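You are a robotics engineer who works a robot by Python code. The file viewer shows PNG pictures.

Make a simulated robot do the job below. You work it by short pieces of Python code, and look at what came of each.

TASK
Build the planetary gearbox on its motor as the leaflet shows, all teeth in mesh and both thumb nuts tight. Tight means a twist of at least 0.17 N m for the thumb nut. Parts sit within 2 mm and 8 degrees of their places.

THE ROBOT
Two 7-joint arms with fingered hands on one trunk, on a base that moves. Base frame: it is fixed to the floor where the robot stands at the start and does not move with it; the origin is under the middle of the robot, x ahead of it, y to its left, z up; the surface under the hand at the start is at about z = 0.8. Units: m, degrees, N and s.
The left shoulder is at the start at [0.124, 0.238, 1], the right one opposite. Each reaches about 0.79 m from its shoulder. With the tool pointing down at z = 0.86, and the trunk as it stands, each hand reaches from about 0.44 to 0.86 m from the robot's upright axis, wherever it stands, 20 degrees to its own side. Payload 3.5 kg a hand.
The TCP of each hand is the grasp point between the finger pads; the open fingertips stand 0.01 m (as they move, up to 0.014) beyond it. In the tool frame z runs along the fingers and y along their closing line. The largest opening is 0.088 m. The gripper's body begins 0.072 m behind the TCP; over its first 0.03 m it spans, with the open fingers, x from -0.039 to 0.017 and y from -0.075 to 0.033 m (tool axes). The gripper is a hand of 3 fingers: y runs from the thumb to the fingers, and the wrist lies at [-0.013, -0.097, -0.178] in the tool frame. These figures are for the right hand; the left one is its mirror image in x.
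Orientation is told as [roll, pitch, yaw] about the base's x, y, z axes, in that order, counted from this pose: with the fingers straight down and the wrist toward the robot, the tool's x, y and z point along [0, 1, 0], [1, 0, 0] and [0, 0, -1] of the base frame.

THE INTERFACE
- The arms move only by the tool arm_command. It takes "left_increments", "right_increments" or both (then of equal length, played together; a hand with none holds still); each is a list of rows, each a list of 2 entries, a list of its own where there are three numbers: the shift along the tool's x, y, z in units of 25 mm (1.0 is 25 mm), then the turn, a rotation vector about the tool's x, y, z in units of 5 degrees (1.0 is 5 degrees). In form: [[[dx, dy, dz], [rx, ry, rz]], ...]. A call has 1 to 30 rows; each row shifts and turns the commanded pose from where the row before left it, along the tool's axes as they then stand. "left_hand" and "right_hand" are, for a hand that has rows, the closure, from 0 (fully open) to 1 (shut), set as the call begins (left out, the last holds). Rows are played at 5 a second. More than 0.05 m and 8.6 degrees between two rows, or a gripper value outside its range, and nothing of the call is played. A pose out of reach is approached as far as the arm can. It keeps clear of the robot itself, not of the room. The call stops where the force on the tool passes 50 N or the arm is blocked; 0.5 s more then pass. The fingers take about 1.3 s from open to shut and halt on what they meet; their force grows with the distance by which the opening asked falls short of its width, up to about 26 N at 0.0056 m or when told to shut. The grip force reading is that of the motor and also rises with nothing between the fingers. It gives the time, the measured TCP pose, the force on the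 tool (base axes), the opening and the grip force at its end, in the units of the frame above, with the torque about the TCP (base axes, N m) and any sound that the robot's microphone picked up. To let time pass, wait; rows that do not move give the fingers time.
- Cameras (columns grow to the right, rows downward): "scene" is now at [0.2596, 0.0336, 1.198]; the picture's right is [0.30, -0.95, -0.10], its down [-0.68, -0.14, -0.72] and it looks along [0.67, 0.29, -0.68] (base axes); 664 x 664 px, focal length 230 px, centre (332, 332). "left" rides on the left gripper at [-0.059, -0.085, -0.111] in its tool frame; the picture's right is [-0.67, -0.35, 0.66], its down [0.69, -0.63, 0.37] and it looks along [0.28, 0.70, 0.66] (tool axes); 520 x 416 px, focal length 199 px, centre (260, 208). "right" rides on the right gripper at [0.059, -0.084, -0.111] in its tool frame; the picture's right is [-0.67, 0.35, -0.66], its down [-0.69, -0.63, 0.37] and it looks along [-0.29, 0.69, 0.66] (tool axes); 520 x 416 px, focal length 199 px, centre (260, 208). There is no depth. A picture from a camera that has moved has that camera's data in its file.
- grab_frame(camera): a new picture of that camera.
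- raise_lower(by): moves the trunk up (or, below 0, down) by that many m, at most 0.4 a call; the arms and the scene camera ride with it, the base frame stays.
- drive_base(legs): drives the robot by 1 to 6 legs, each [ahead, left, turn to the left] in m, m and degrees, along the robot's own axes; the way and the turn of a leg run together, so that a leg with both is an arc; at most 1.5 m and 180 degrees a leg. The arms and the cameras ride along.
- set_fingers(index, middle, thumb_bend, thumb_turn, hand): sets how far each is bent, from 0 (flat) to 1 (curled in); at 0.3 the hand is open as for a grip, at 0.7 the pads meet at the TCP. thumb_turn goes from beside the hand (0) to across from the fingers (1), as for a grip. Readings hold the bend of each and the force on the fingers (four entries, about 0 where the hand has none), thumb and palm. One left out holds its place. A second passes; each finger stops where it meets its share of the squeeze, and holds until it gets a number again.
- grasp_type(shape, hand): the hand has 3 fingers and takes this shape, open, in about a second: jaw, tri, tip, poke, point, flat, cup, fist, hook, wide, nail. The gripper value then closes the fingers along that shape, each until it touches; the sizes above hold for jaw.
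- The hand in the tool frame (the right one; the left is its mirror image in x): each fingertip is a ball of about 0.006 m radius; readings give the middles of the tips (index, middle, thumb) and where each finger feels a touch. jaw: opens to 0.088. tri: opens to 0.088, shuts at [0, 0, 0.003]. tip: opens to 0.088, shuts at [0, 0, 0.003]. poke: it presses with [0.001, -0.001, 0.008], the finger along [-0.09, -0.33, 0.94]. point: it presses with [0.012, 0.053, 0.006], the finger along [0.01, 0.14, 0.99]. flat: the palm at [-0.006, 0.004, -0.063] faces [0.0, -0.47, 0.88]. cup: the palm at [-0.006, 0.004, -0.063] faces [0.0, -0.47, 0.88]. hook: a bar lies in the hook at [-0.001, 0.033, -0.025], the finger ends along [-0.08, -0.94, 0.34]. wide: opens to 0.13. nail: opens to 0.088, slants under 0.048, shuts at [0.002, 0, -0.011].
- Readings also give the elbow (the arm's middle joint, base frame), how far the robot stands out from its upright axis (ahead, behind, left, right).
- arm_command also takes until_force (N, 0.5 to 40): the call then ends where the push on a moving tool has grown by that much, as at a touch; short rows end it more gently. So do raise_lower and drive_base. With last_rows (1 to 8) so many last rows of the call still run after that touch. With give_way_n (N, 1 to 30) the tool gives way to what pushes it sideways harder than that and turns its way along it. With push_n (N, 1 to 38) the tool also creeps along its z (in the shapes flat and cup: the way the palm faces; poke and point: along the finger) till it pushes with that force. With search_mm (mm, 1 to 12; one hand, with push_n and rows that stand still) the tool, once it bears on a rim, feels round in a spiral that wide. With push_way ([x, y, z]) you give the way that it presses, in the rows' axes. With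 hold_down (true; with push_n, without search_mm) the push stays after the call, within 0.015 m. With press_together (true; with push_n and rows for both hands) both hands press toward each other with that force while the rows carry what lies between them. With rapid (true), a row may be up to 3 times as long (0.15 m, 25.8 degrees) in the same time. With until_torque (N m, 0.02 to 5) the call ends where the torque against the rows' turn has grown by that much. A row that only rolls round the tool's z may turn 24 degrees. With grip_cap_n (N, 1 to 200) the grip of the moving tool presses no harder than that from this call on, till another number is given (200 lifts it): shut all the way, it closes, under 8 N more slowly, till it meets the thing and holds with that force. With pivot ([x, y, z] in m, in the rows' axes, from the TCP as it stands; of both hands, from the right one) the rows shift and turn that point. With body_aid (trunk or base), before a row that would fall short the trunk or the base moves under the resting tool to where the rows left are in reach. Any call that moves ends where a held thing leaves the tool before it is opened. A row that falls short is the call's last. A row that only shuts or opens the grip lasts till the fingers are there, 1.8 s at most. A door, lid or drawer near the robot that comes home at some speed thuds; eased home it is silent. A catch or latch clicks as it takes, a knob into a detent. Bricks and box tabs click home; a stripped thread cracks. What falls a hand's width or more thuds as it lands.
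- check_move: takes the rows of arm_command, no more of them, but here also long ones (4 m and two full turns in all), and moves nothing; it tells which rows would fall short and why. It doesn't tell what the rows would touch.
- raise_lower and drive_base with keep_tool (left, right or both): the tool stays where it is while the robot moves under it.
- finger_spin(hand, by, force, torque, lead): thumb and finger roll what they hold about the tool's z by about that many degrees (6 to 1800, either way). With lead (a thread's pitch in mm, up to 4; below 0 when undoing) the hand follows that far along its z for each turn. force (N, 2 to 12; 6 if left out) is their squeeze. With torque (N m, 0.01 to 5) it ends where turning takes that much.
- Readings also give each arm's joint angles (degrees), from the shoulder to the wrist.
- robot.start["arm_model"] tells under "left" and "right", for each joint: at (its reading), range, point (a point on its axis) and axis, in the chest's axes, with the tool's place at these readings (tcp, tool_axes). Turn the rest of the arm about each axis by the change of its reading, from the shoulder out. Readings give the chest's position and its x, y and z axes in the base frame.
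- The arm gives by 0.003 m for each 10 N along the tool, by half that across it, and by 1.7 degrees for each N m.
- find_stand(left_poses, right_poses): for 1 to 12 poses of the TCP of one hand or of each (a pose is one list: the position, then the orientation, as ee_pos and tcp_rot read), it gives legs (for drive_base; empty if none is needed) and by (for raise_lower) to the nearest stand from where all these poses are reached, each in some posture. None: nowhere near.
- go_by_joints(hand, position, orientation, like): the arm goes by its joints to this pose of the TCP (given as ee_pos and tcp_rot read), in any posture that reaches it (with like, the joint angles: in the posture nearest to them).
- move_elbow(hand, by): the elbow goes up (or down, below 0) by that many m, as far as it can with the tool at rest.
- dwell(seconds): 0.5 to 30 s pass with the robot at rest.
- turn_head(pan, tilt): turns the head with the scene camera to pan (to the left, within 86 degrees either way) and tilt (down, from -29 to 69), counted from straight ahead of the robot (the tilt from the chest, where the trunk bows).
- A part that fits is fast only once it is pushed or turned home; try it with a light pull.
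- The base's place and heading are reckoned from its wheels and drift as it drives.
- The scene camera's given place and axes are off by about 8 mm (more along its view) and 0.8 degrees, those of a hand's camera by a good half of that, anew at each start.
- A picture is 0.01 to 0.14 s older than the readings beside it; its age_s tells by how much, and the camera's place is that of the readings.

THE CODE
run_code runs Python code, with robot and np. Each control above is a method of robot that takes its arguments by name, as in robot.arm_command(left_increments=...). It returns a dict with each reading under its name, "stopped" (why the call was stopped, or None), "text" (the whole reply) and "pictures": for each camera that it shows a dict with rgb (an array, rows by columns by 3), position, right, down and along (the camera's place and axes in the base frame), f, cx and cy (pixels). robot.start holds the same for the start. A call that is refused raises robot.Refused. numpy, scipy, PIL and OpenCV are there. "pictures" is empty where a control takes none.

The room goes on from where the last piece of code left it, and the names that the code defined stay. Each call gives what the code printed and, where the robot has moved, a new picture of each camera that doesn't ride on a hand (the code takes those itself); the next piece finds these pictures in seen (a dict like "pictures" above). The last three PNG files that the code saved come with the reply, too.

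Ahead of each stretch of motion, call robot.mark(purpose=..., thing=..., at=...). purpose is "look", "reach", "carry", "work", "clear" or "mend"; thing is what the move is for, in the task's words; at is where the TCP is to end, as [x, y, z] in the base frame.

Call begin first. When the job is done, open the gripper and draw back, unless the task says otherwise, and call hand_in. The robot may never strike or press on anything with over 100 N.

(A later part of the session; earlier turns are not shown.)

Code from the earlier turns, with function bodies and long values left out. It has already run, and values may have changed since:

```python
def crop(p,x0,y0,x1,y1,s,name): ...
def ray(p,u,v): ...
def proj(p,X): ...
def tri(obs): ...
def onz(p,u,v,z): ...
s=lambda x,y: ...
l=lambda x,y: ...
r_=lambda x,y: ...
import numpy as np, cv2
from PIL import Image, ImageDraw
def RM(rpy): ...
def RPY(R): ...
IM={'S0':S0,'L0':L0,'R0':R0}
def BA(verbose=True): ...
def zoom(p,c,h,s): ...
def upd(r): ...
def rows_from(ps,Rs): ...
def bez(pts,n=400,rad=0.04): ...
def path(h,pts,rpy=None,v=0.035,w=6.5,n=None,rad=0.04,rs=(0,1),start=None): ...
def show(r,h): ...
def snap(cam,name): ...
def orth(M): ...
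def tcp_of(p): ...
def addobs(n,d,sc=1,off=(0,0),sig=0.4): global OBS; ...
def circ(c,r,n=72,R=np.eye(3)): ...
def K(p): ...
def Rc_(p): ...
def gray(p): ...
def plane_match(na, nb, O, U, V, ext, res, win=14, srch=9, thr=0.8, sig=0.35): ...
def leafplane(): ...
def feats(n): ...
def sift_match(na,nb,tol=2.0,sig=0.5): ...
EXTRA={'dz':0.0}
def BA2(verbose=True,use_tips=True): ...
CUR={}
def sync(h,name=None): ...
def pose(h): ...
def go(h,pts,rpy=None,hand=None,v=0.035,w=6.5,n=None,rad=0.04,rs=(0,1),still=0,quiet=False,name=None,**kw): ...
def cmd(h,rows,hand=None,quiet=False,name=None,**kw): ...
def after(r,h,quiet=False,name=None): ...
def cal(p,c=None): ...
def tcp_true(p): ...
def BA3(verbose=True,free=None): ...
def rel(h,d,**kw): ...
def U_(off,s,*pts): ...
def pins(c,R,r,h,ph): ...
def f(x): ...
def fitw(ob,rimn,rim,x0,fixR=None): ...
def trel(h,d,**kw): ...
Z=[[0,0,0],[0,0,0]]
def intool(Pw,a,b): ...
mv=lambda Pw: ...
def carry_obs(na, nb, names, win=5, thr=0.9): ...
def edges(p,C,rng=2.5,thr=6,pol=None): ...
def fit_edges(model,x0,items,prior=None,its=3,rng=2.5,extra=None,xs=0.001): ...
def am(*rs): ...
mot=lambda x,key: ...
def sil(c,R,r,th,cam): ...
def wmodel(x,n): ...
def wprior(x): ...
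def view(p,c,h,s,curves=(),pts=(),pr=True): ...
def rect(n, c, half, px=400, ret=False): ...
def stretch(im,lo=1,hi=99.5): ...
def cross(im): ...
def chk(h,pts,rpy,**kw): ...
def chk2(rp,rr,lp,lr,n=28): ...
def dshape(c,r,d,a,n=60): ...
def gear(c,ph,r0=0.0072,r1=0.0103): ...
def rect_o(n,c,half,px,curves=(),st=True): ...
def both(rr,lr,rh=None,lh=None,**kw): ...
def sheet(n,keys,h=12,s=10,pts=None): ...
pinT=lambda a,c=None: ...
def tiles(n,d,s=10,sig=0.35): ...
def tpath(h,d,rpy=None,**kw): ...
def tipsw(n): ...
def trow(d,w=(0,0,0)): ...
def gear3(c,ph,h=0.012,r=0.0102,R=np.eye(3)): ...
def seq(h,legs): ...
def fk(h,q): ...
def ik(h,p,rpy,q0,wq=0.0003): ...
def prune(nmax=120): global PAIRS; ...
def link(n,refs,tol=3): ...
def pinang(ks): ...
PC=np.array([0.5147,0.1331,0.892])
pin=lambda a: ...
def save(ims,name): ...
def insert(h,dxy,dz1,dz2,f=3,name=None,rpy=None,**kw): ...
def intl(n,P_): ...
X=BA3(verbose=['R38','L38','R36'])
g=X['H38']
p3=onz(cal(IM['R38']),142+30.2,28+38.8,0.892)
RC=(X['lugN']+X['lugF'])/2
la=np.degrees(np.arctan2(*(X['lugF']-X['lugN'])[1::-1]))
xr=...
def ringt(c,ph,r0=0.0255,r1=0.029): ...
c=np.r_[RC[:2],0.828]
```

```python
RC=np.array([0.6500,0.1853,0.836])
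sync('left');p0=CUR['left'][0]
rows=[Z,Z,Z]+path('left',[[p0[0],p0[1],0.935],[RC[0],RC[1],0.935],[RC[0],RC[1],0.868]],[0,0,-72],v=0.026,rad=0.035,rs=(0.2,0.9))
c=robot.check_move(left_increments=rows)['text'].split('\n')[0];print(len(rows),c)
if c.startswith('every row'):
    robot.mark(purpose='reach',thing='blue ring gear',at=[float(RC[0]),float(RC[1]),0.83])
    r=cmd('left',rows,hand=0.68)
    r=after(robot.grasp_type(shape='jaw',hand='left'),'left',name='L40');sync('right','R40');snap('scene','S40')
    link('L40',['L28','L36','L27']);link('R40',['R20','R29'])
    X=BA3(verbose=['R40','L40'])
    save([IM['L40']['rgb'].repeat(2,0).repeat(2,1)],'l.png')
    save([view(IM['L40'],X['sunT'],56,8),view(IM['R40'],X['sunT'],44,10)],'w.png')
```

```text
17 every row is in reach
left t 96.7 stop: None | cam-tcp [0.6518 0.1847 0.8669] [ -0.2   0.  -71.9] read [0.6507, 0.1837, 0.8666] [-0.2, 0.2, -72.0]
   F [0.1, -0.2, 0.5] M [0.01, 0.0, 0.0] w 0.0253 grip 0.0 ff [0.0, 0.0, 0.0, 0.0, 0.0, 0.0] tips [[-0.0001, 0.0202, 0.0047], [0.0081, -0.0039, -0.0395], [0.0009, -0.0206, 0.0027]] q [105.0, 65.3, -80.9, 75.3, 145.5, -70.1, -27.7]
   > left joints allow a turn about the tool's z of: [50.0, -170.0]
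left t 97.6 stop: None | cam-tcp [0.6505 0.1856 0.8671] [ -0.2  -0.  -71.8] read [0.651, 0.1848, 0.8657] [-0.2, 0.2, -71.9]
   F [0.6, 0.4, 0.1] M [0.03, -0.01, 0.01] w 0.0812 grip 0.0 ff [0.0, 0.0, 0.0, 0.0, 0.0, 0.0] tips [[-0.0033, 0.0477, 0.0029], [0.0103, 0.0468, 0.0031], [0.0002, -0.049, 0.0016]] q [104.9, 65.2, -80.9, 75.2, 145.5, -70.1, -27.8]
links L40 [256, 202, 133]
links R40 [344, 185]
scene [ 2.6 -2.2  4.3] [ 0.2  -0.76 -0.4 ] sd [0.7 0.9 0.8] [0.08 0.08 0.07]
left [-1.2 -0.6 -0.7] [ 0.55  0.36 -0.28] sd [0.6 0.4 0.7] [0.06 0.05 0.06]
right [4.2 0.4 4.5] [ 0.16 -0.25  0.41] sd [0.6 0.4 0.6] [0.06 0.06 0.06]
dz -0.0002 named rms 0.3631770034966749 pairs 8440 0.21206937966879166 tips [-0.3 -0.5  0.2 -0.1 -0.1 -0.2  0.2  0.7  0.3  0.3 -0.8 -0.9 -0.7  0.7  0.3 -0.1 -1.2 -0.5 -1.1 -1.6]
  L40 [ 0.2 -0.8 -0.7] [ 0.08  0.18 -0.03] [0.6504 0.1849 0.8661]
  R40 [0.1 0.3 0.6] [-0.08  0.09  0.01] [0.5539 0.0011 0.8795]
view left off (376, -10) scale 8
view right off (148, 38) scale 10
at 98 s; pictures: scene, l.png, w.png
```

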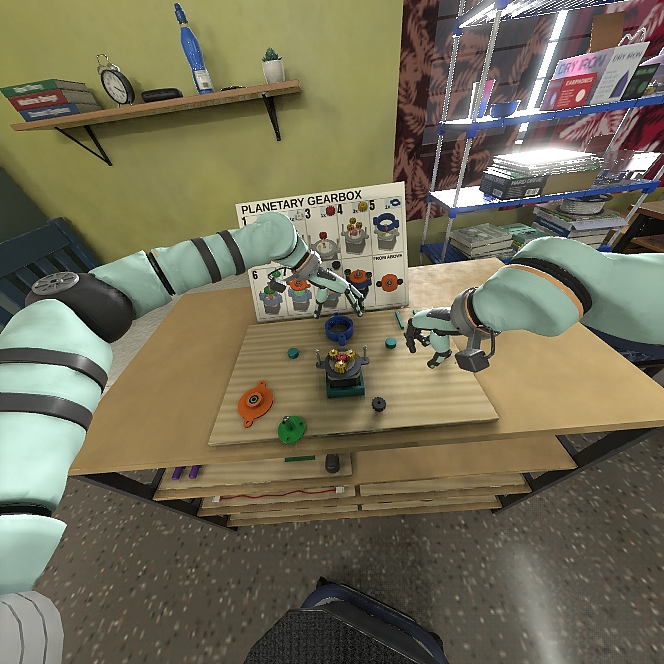

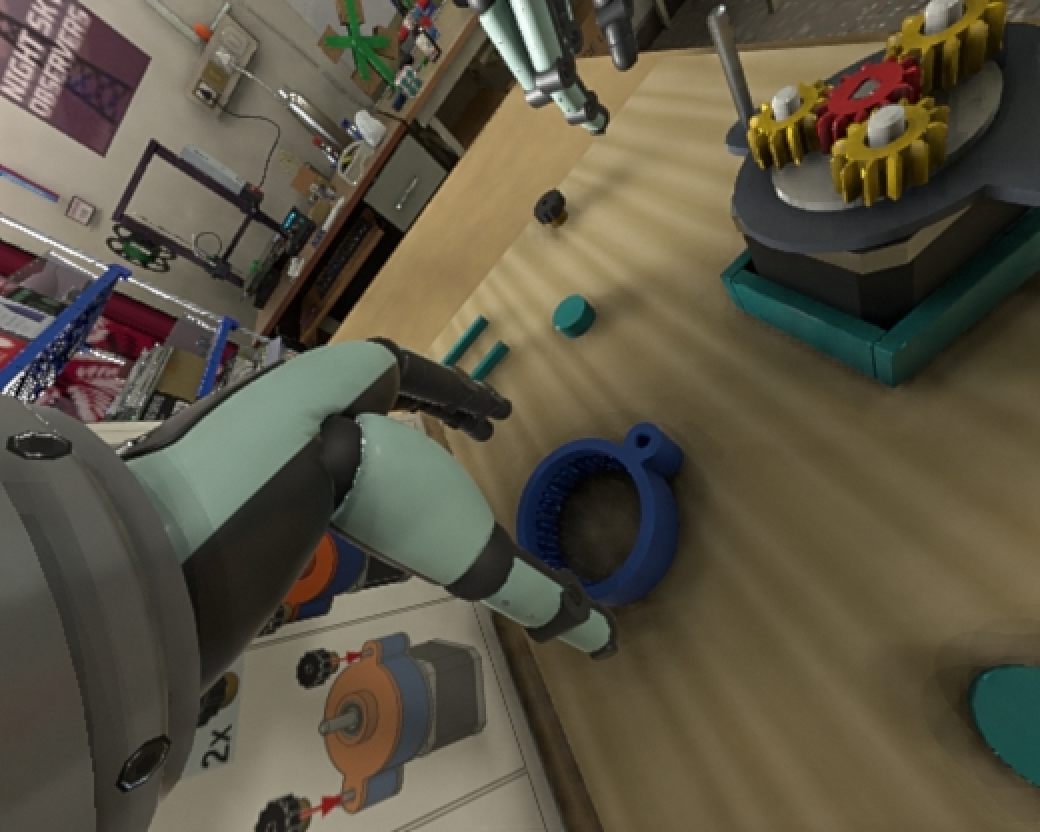

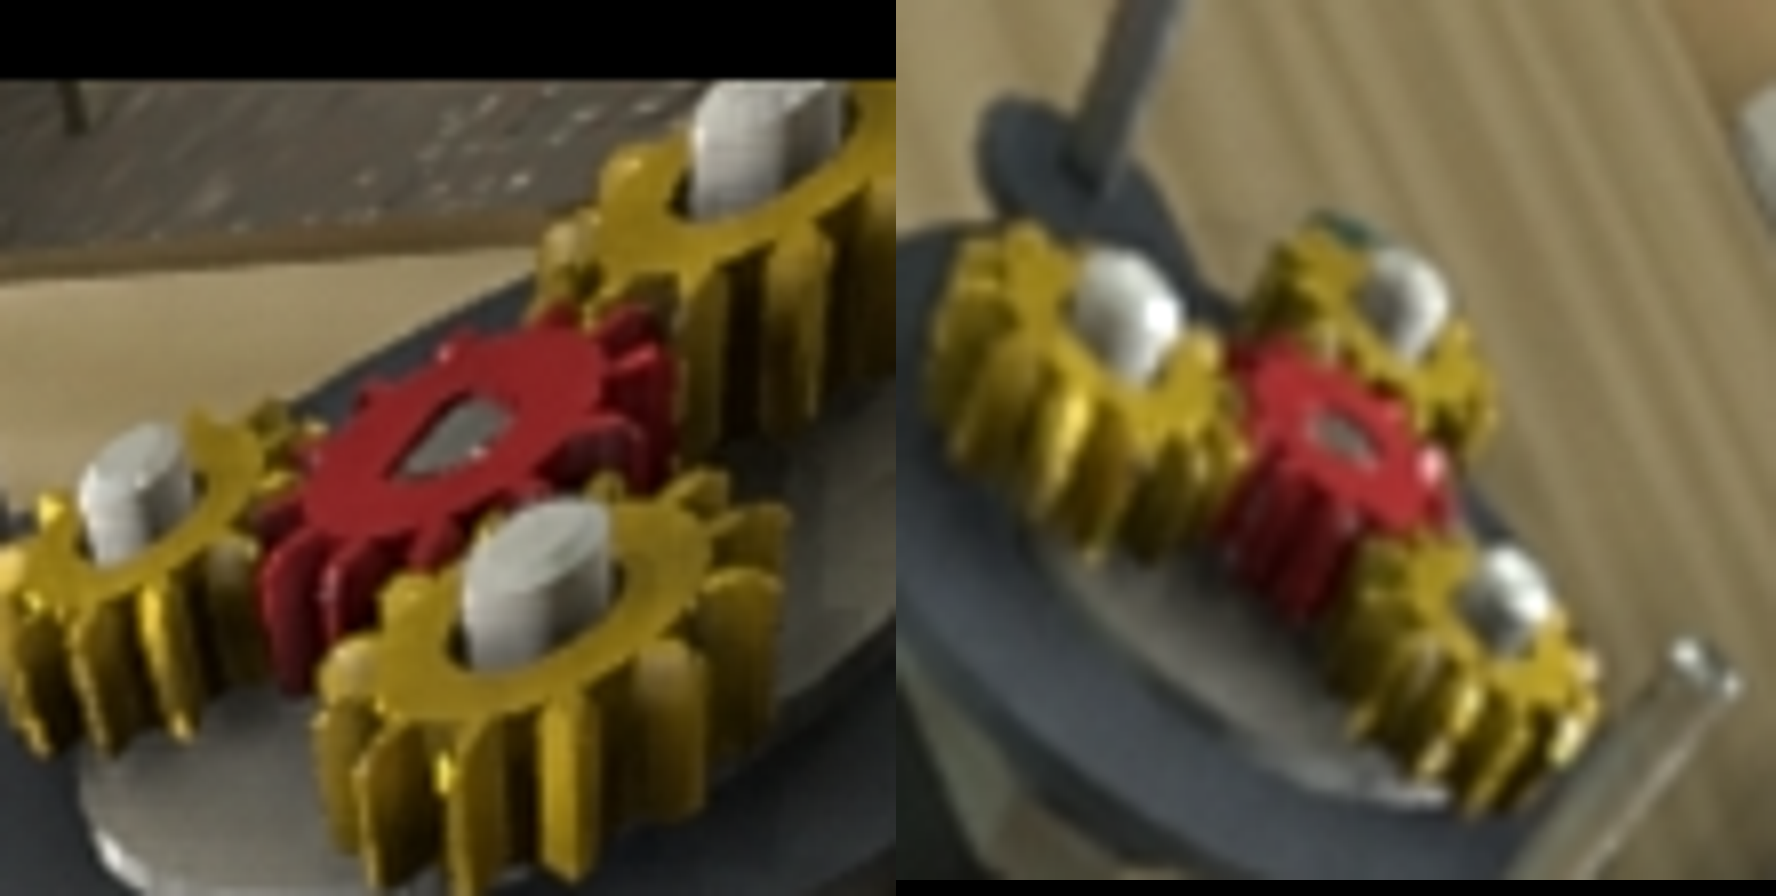

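```python
addobs('L40',{'lugN':(642,440),'tealR':(570,315),'sR':(717,12)},2,sig=0.6)
addobs('L40',{'t2':(135,448),'t1':(545,535),'sunT':(455,436)},8,(376,-10),0.4)
addobs('R40',{'t2':(1522-896,582),'t1':(1417-896,288),'t3':(1137-896,295),'sunT':(1343-896,437),'sR':(1706-896,668)},10,(148,38),0.4)
X=BA3(verbose=['R40','L40'])
d=intl('L40',RC);print(d,X['t1'],X['t2'],[np.degrees(np.arctan2(*(X[k]-PC)[1::-1])) for k in('t1','t2')])
im=view(IM['L40'],RC,60,7,[circ(RC,0.034)],[X['lugN']])
r=cmd('left',tpath('left',d+[-0.0015,0.0005,0.007],[0,0,-72],n=6),name='L41',until_force=4)
link('L41',['L40']);X=BA3(verbose=['L41']);d=intl('L41',RC);print(d)
save([im,view(IM['L41'],RC,75,6,[circ(RC,0.034)],[X['lugN']]+tipsw('L41'))],'w.png')
```

```text
scene [ 2.5 -2.1  4.4] [ 0.21 -0.75 -0.41] sd [0.7 0.9 0.8] [0.08 0.08 0.07]
left [-1.2 -0.6 -0.6] [ 0.56  0.36 -0.29] sd [0.6 0.4 0.7] [0.06 0.05 0.06]
right [4.1 0.4 4.5] [ 0.15 -0.24  0.41] sd [0.6 0.4 0.6] [0.06 0.06 0.06]
dz -0.0002 named rms 0.36333733700887116 pairs 8440 0.21210636662897303 tips [-0.3 -0.5  0.2 -0.  -0.1 -0.2  0.2  0.7  0.3  0.3 -0.7 -0.8 -0.6  0.8  0.3 -0.  -1.1 -0.4 -1.1 -1.6]
  L40 [ 0.8 -1.2 -1. ] [ 0.07  0.17 -0.03] [0.651  0.1844 0.8657]
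  R40 [0.1 0.3 0.5] [-0.07  0.08  0.03] [0.5539 0.0011 0.8795]
[-0.0005 -0.0011  0.0297] [0.5193 0.1503 0.8921] [0.5261 0.12   0.8926] [np.float64(75.10216866973586), np.float64(-48.920886928034506)]
view left off (228, 197) scale 7
left t 99.9 stop: None | cam-tcp [0.6473 0.1846 0.8295] [  0.1  -0.  -72.4] read [0.6497, 0.1838, 0.8303] [0.1, 0.1, -72.5]
   F [-0.5, 0.4, 0.7] M [-0.01, -0.04, 0.02] w 0.0818 grip 0.0 ff [0.1, 0.1, 0.0, 0.0, 0.0, 0.0] tips [[-0.0056, 0.0488, 0.0024], [0.0089, 0.049, 0.0032], [0.0003, -0.05, 0.0006]] q [100.6, 64.5, -80.3, 76.3, 142.3, -66.0, -30.6]
   > left joints allow a turn about the tool's z of: [60.0, -170.0]
links L41 [428]
scene [ 2.5 -2.2  4.4] [ 0.19 -0.75 -0.41] sd [0.7 0.9 0.8] [0.08 0.08 0.07]
left [-1.3 -0.6 -0.5] [ 0.54  0.38 -0.29] sd [0.6 0.4 0.7] [0.06 0.05 0.06]
right [4.1 0.4 4.5] [ 0.15 -0.25  0.4 ] sd [0.6 0.4 0.6] [0.06 0.06 0.06]
dz -0.0002 named rms 0.36376545366130075 pairs 8560 0.21383905780467813 tips [-0.3 -0.5  0.2 -0.  -0.1 -0.2  0.2  0.7  0.3  0.3 -0.7 -0.8 -0.6  0.8  0.3 -0.  -1.1 -0.4 -1.1 -1.6]
  L41 [ 1.6 -0.8 -0.1] [ 0.26  0.03 -0.02] [0.6488 0.1843 0.8291]
[ 0.0015 -0.0006 -0.0069]
view left off (183, 173) scale 6
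at 100 s; pictures: scene, w.png
```

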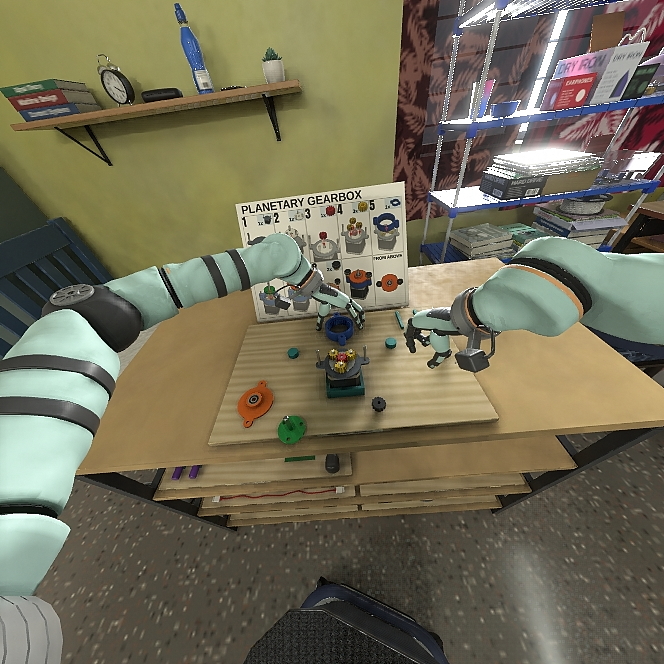

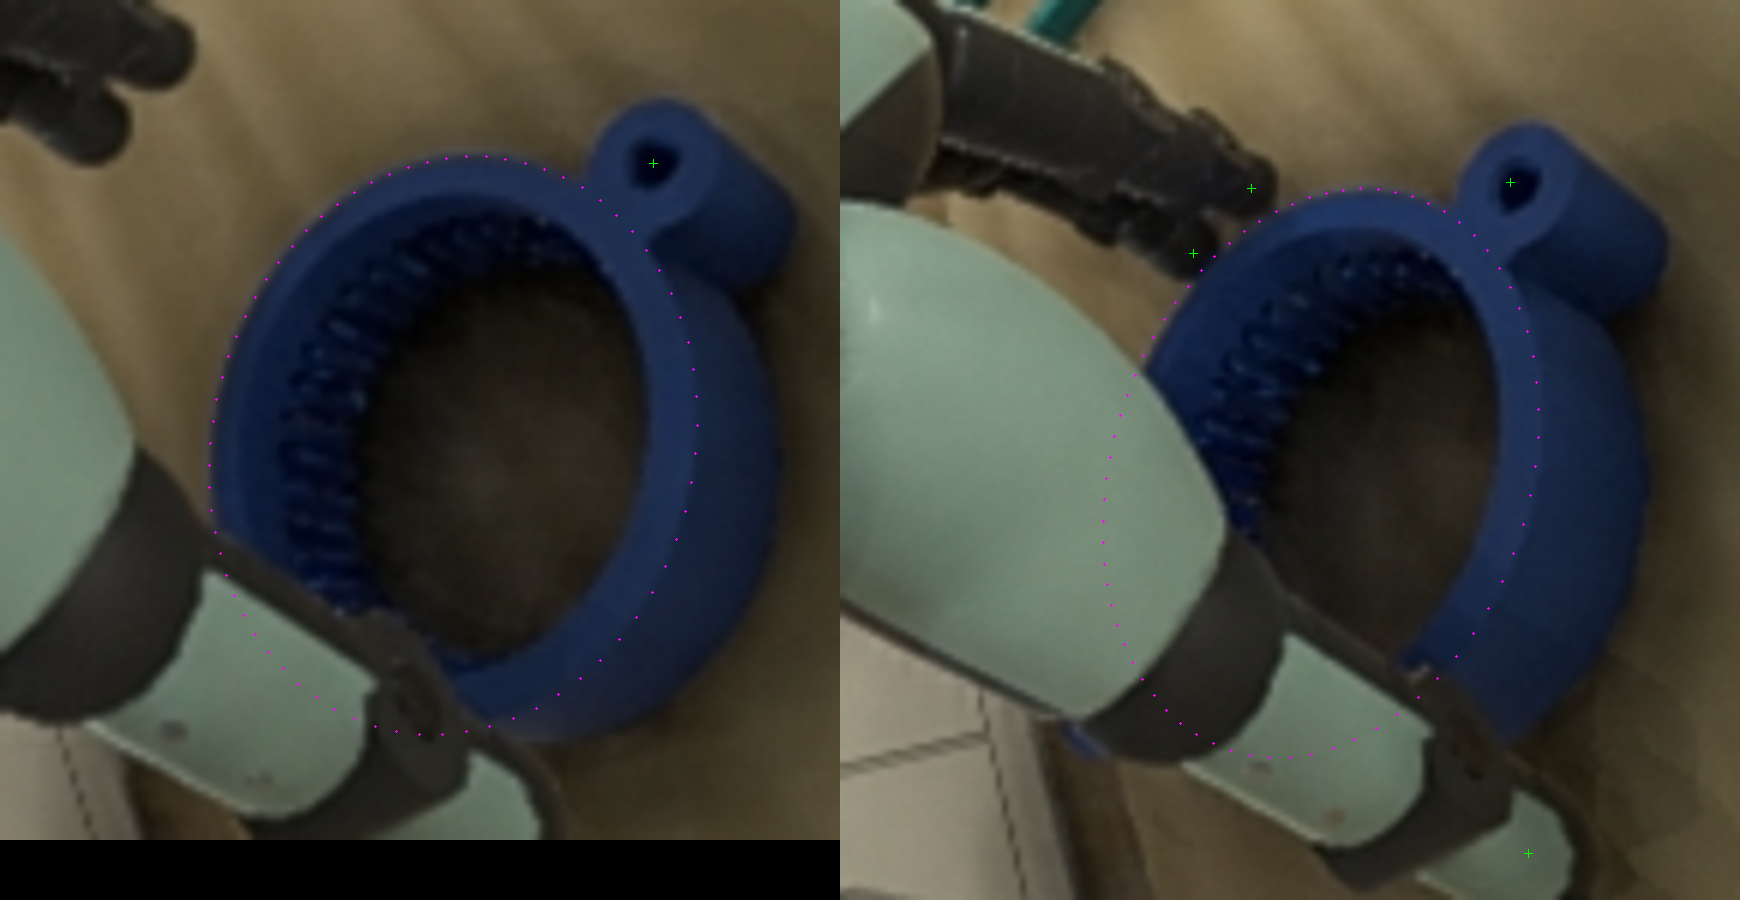

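```python
r=cmd('left',[Z]*7,hand=1.0,grip_cap_n=12,name='L42')
save([view(IM['L42'],RC,75,6,[circ(RC,0.034)],[X['lugN']]+tipsw('L42'))],'w.png')
```

```text
left t 102.1 stop: None | cam-tcp [0.6486 0.1835 0.8292] [  0.1   0.  -72.4] read [0.6493, 0.184, 0.8301] [0.2, 0.0, -72.5]
   F [-0.9, 0.2, 1.1] M [0.01, -0.04, 0.0] w 0.0561 grip 11.8 ff [5.6, 6.1, 0.0, 0.1, 11.2, 0.0] tips [[-0.0056, 0.0323, 0.0044], [0.01, 0.0344, 0.0028], [-0.0011, -0.0339, 0.003]] q [100.6, 64.6, -80.2, 76.5, 142.3, -65.9, -30.6]
   > left_mean force: [-0.2, -0.15, 0.26]
   > left_touch: [[-0.0046, 0.0331, 0.0036], [0.0101, 0.0338, 0.005], [-0.0006, -0.0327, 0.0037]]
   > right_mean force: [-0.17, 0.03, 0.01]
   > left joints allow a turn about the tool's z of: [60.0, -170.0]
view left off (183, 174) scale 6
at 102 s; pictures: scene, w.png
```

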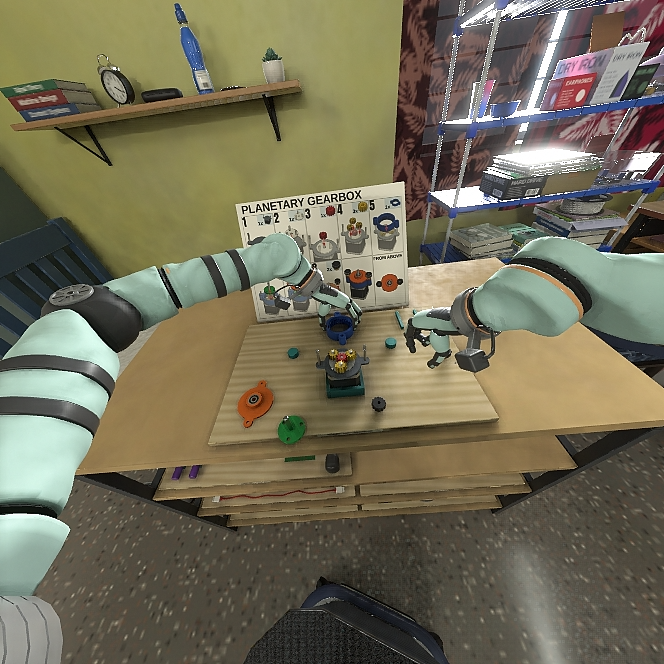

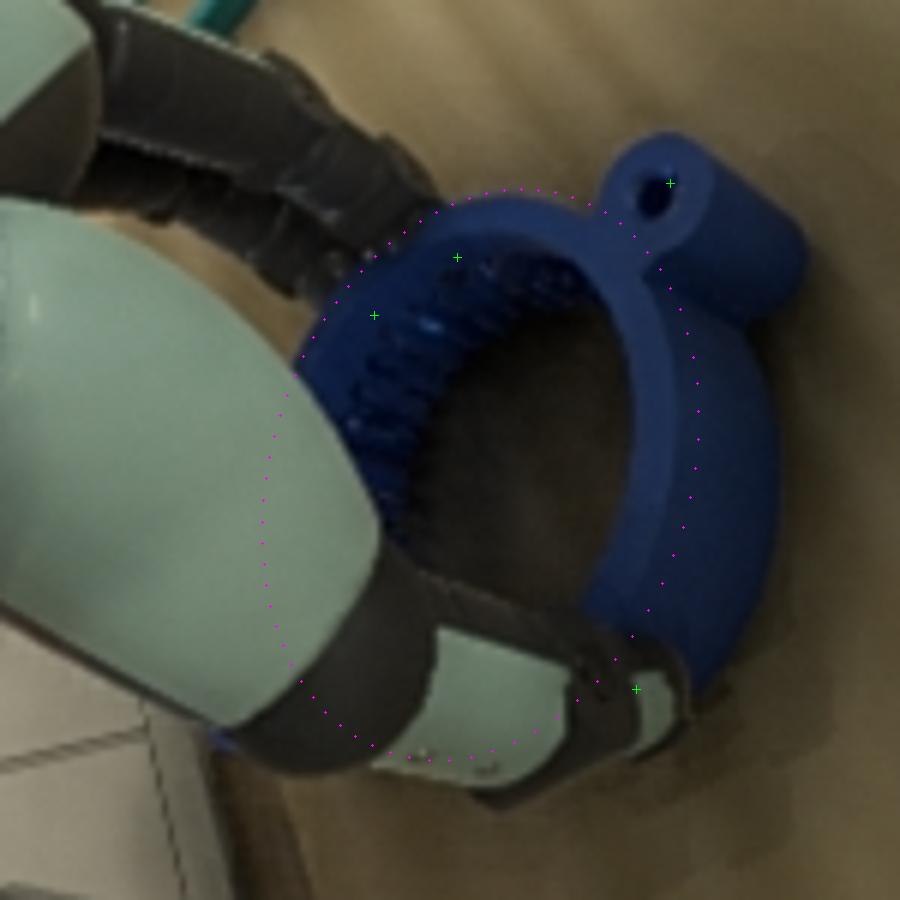

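```python
print(r['text'])
sync('right','R42');snap('scene','S42')
T=tipsw('L42')
save([view(IM['R42'],RC,45,10,[circ(RC,0.034)],T),view(IM['S42'],RC,30,15,[circ(RC,0.034)],T)],'w.png')
save([stretch(view(IM['L42'],T[2],30,12,[circ(RC,0.034)],T)),stretch(view(IM['L42'],T[0],30,12,[circ(RC,0.034)],T))],'w2.png')
```

```text
time_s: 102.1
left_ee_pos: [0.6493, 0.184, 0.8301]
left_tcp_rot: [0.2, 0.0, -72.5]
left_ft_force: [-0.9, 0.2, 1.1]
left_mean force: [-0.2, -0.15, 0.26]
left_moment: [0.01, -0.04, 0.0]
left_width: 0.0561
left_finger_force: 11.8
left_shape: jaw
left_bend: [0.45, 0.44, 0.45, 0.99]
left_finger forces: [5.6, 6.1, 0.0, 0.1, 11.2, 0.0]
left_fingertips: [[-0.0056, 0.0323, 0.0044], [0.01, 0.0344, 0.0028], [-0.0011, -0.0339, 0.003]]
left_touch: [[-0.0046, 0.0331, 0.0036], [0.0101, 0.0338, 0.005], [-0.0006, -0.0327, 0.0037]]
left_joint angles: [100.6, 64.6, -80.2, 76.5, 142.3, -65.9, -30.6]
left_elbow: [0.3702, 0.4136, 1.0394]
right_ee_pos: [0.5539, -0.0003, 0.8794]
right_tcp_rot: [0.2, -0.2, 50.0]
right_ft_force: [0.4, 0.5, 1.5]
right_mean force: [-0.17, 0.03, 0.01]
right_moment: [-0.02, -0.02, 0.02]
right_width: 0.029
right_finger_force: 0.1
right_shape: tip
right_bend: [0.57, 0.93, 0.56, 1.0]
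right_finger forces: [0.1, 0.1, 0.0, 0.0, 0.1, 0.0]
right_fingertips: [[-0.0003, 0.0196, 0.0026], [-0.0074, -0.0037, -0.0404], [-0.0001, -0.0209, 0.0022]]
right_joint angles: [113.1, 54.4, -80.7, 106.7, -114.7, 60.9, -162.6]
right_elbow: [0.4013, -0.3538, 1.0819]
left joints allow a turn about the tool's z of: [60.0, -170.0]
trunk travel left (down, up): [-0.1, 0.354]
robot x, y, heading: [-0.0007, -0.0005, 0.2]
stands out: [0.687, 0.24, 0.484, 0.414]
chest position: [0.0715, 0.0, 1.0097]
chest axes: [[0.9446, -0.0002, -0.3281], [0.0, 1.0, -0.0005], [0.3281, 0.0005, 0.9446]]
head pan, tilt: [18.7, 25.1]
view right off (218, 88) scale 10
view scene off (309, 295) scale 15
view left off (259, 259) scale 12
view left off (229, 187) scale 12
at 102 s; pictures: w.png, w2.png
```

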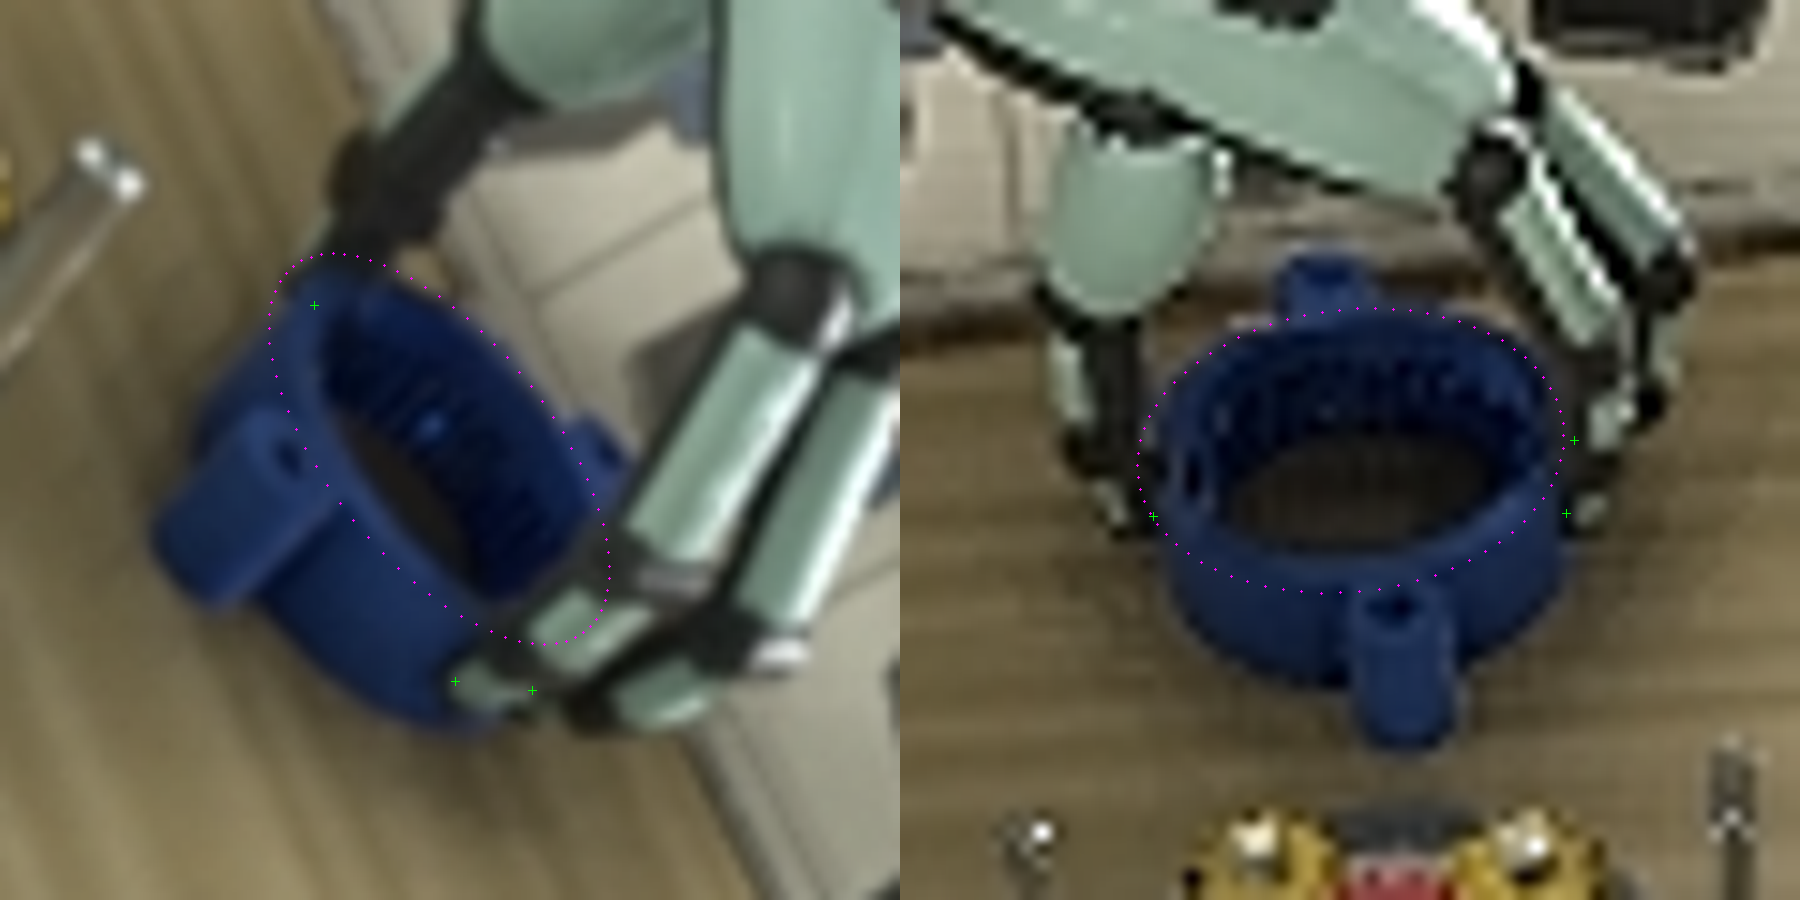

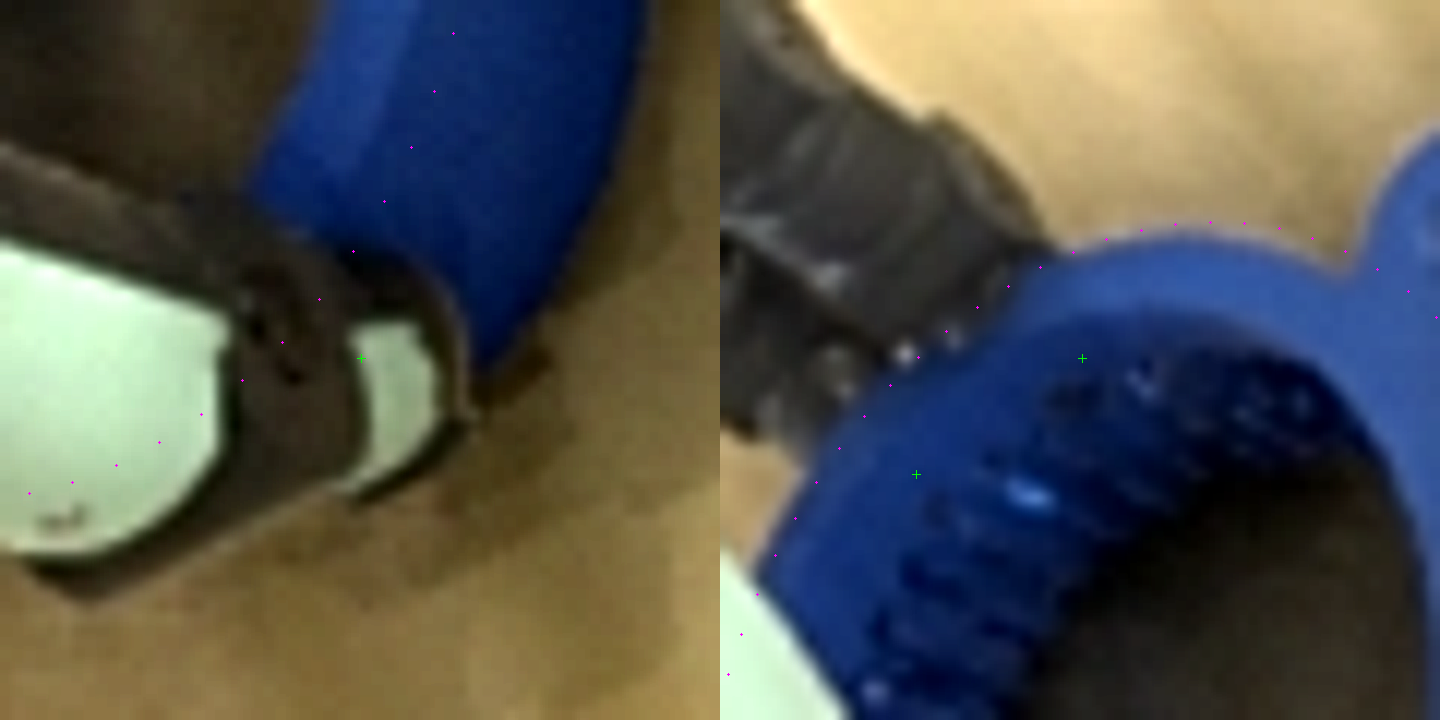

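```python
print(list(IM.keys())[-12:])
snap('left','L43');snap('right','R43');snap('scene','S43')
save([np.array(Image.fromarray(IM['L43']['rgb']).resize((1040,832),Image.BICUBIC))],'a.png')
save([np.array(Image.fromarray(IM['R43']['rgb']).resize((1040,832),Image.BICUBIC))],'b.png')
save([np.array(Image.fromarray(IM['S43']['rgb']).resize((1328,1328),Image.BICUBIC))],'c.png')
```

```text
['L37', 'L38', 'R38', 'L39', 'R39', 'L40', 'R40', 'S40', 'L41', 'L42', 'R42', 'S42']
at 102 s; pictures: a.png, b.png, c.png
```

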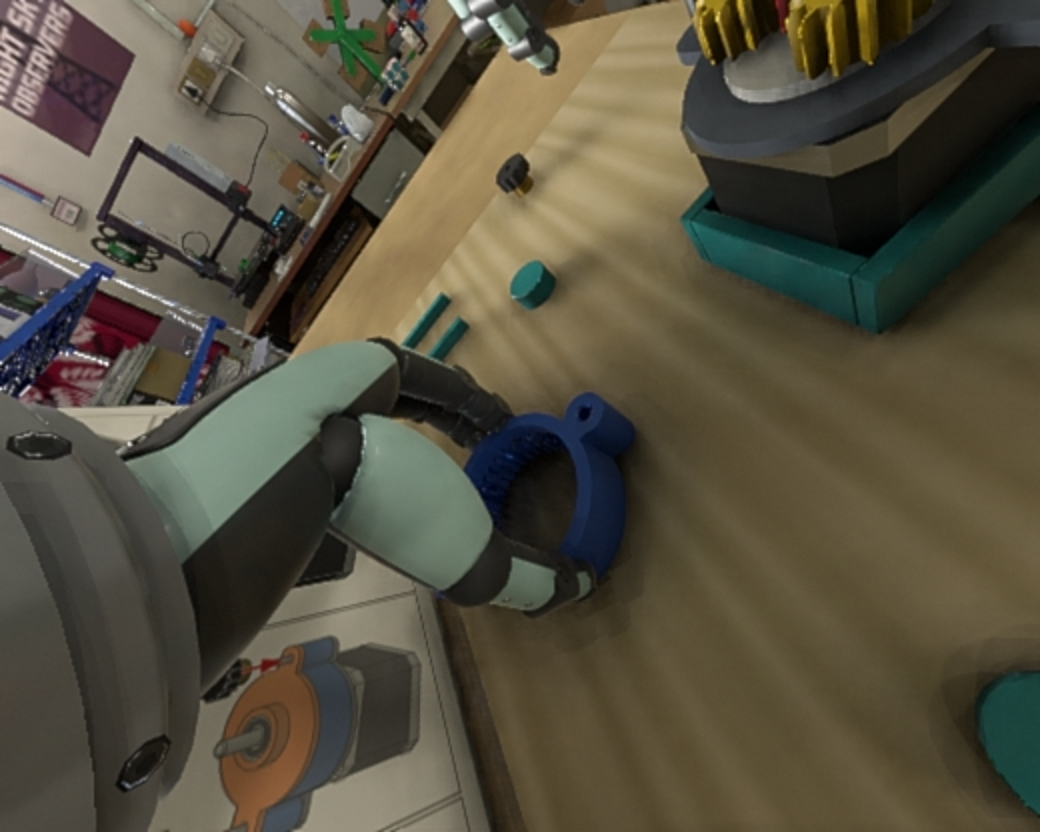

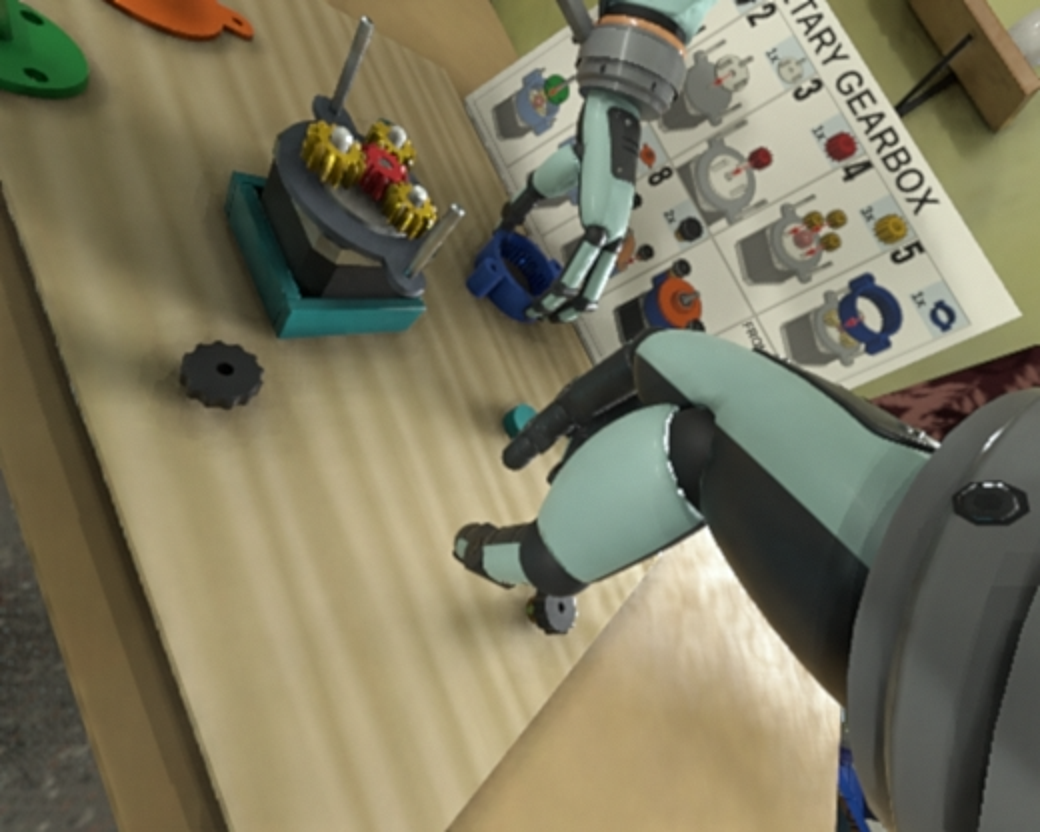

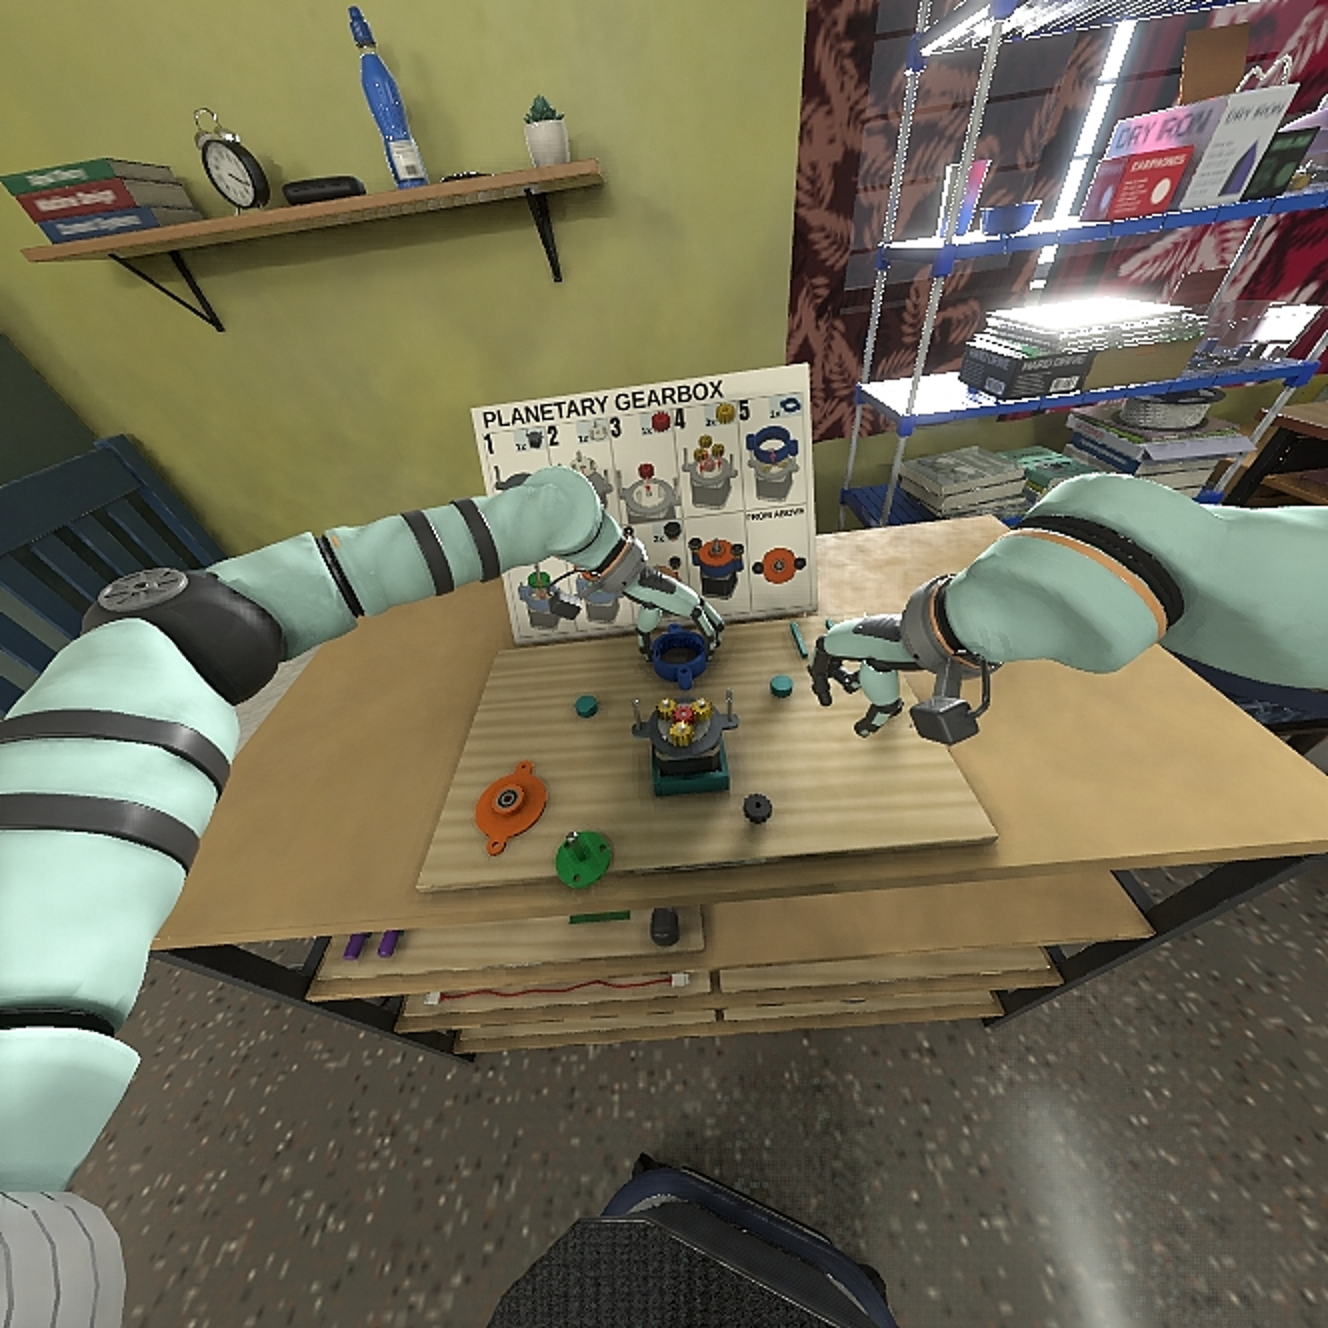

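```python
robot.mark(purpose="carry",thing="blue ring gear",at=[0.5145,0.1332,0.935])
r=rel('left',[0,0,0.03],n=6,name='L44')
snap('right','R44');snap('scene','S44')
p=CUR['left'][0]
save([view(IM['L44'],p,70,6),view(IM['R44'],p,50,8)],'w.png')
```

```text
left t 103.8 stop: None | cam-tcp [0.6481 0.1853 0.8581] [  0.1   0.1 -72.4] read [0.6488, 0.1834, 0.859] [0.1, 0.1, -72.5]
   F [0.1, 0.3, -0.3] M [-0.01, -0.02, 0.01] w 0.0556 grip 12.0 ff [5.5, 6.2, 0.0, 0.0, 11.2, 0.0] tips [[-0.0056, 0.0323, 0.0044], [0.01, 0.0344, 0.0028], [-0.0003, -0.0349, 0.003]] q [105.1, 65.8, -82.0, 76.5, 145.3, -68.7, -28.9]
   > left_touch: [[-0.0048, 0.0331, 0.0035], [0.0083, 0.0335, 0.0036], [-0.0003, -0.0324, 0.0034]]
   > left joints allow a turn about the tool's z of: [50.0, -170.0]
view left off (195, 178) scale 6
view right off (222, 73) scale 8
at 104 s; pictures: scene, w.png
```

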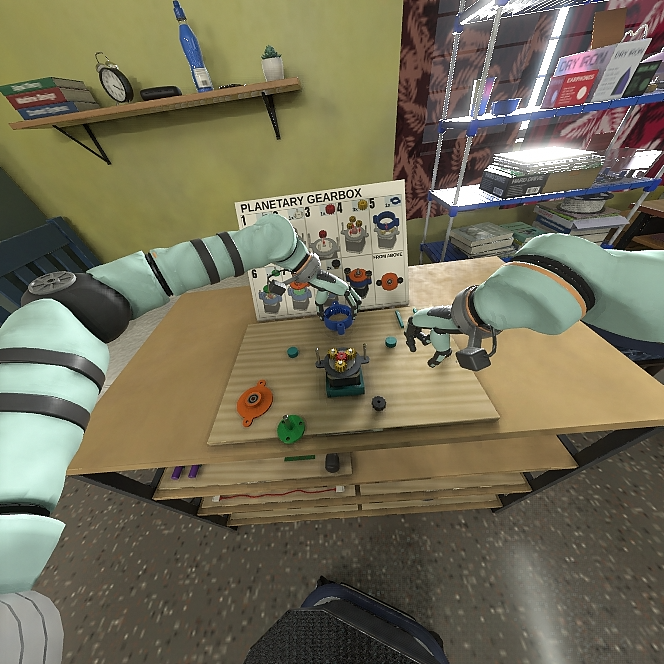

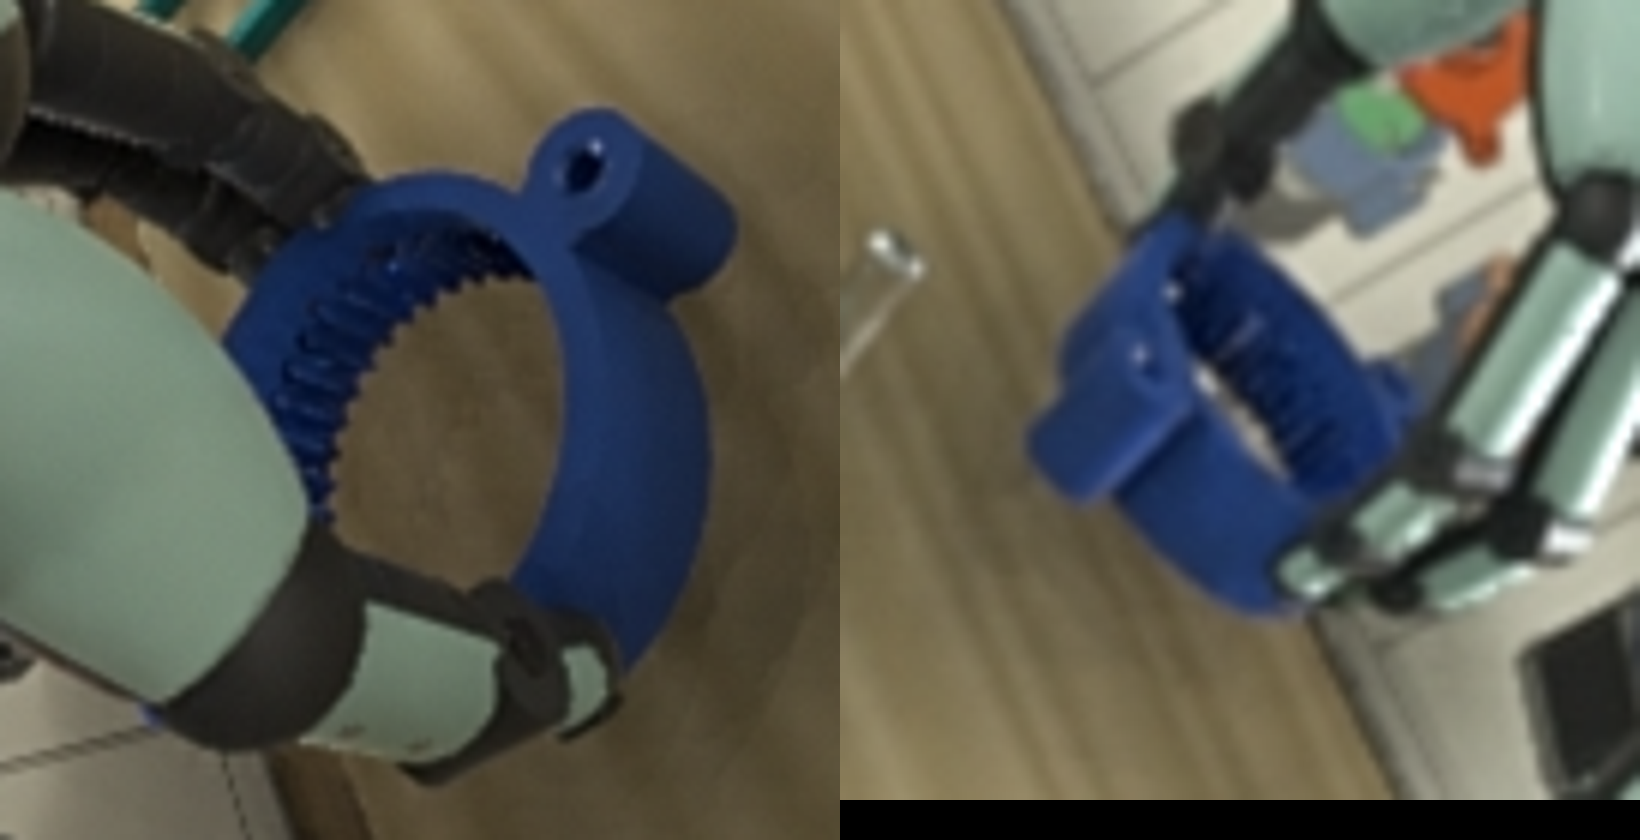

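```python
a=view(IM['L43'],(280,245),55,7);b=view(IM['L44'],(280,245),55,7)
save([stretch(a),stretch(b)],'w.png')
X=X
p0=CUR['left'][0]
Pm=np.array([0.5145,0.1332,0.94])
R1=RM([0,0,12.6])
tgt=Pm-R1@np.array([0.003,0,0]);print(tgt)
print(chk('left',[p0+[-0.005,0,0.09],tgt+[0.02,0.008,0.008],tgt],[0,0,12.6]))
```

```text
view left off (225, 190) scale 7
view left off (225, 190) scale 7
[0.5152 0.1303 0.94  ]
every row is in reach
at 104 s; pictures: scene, w.png
```

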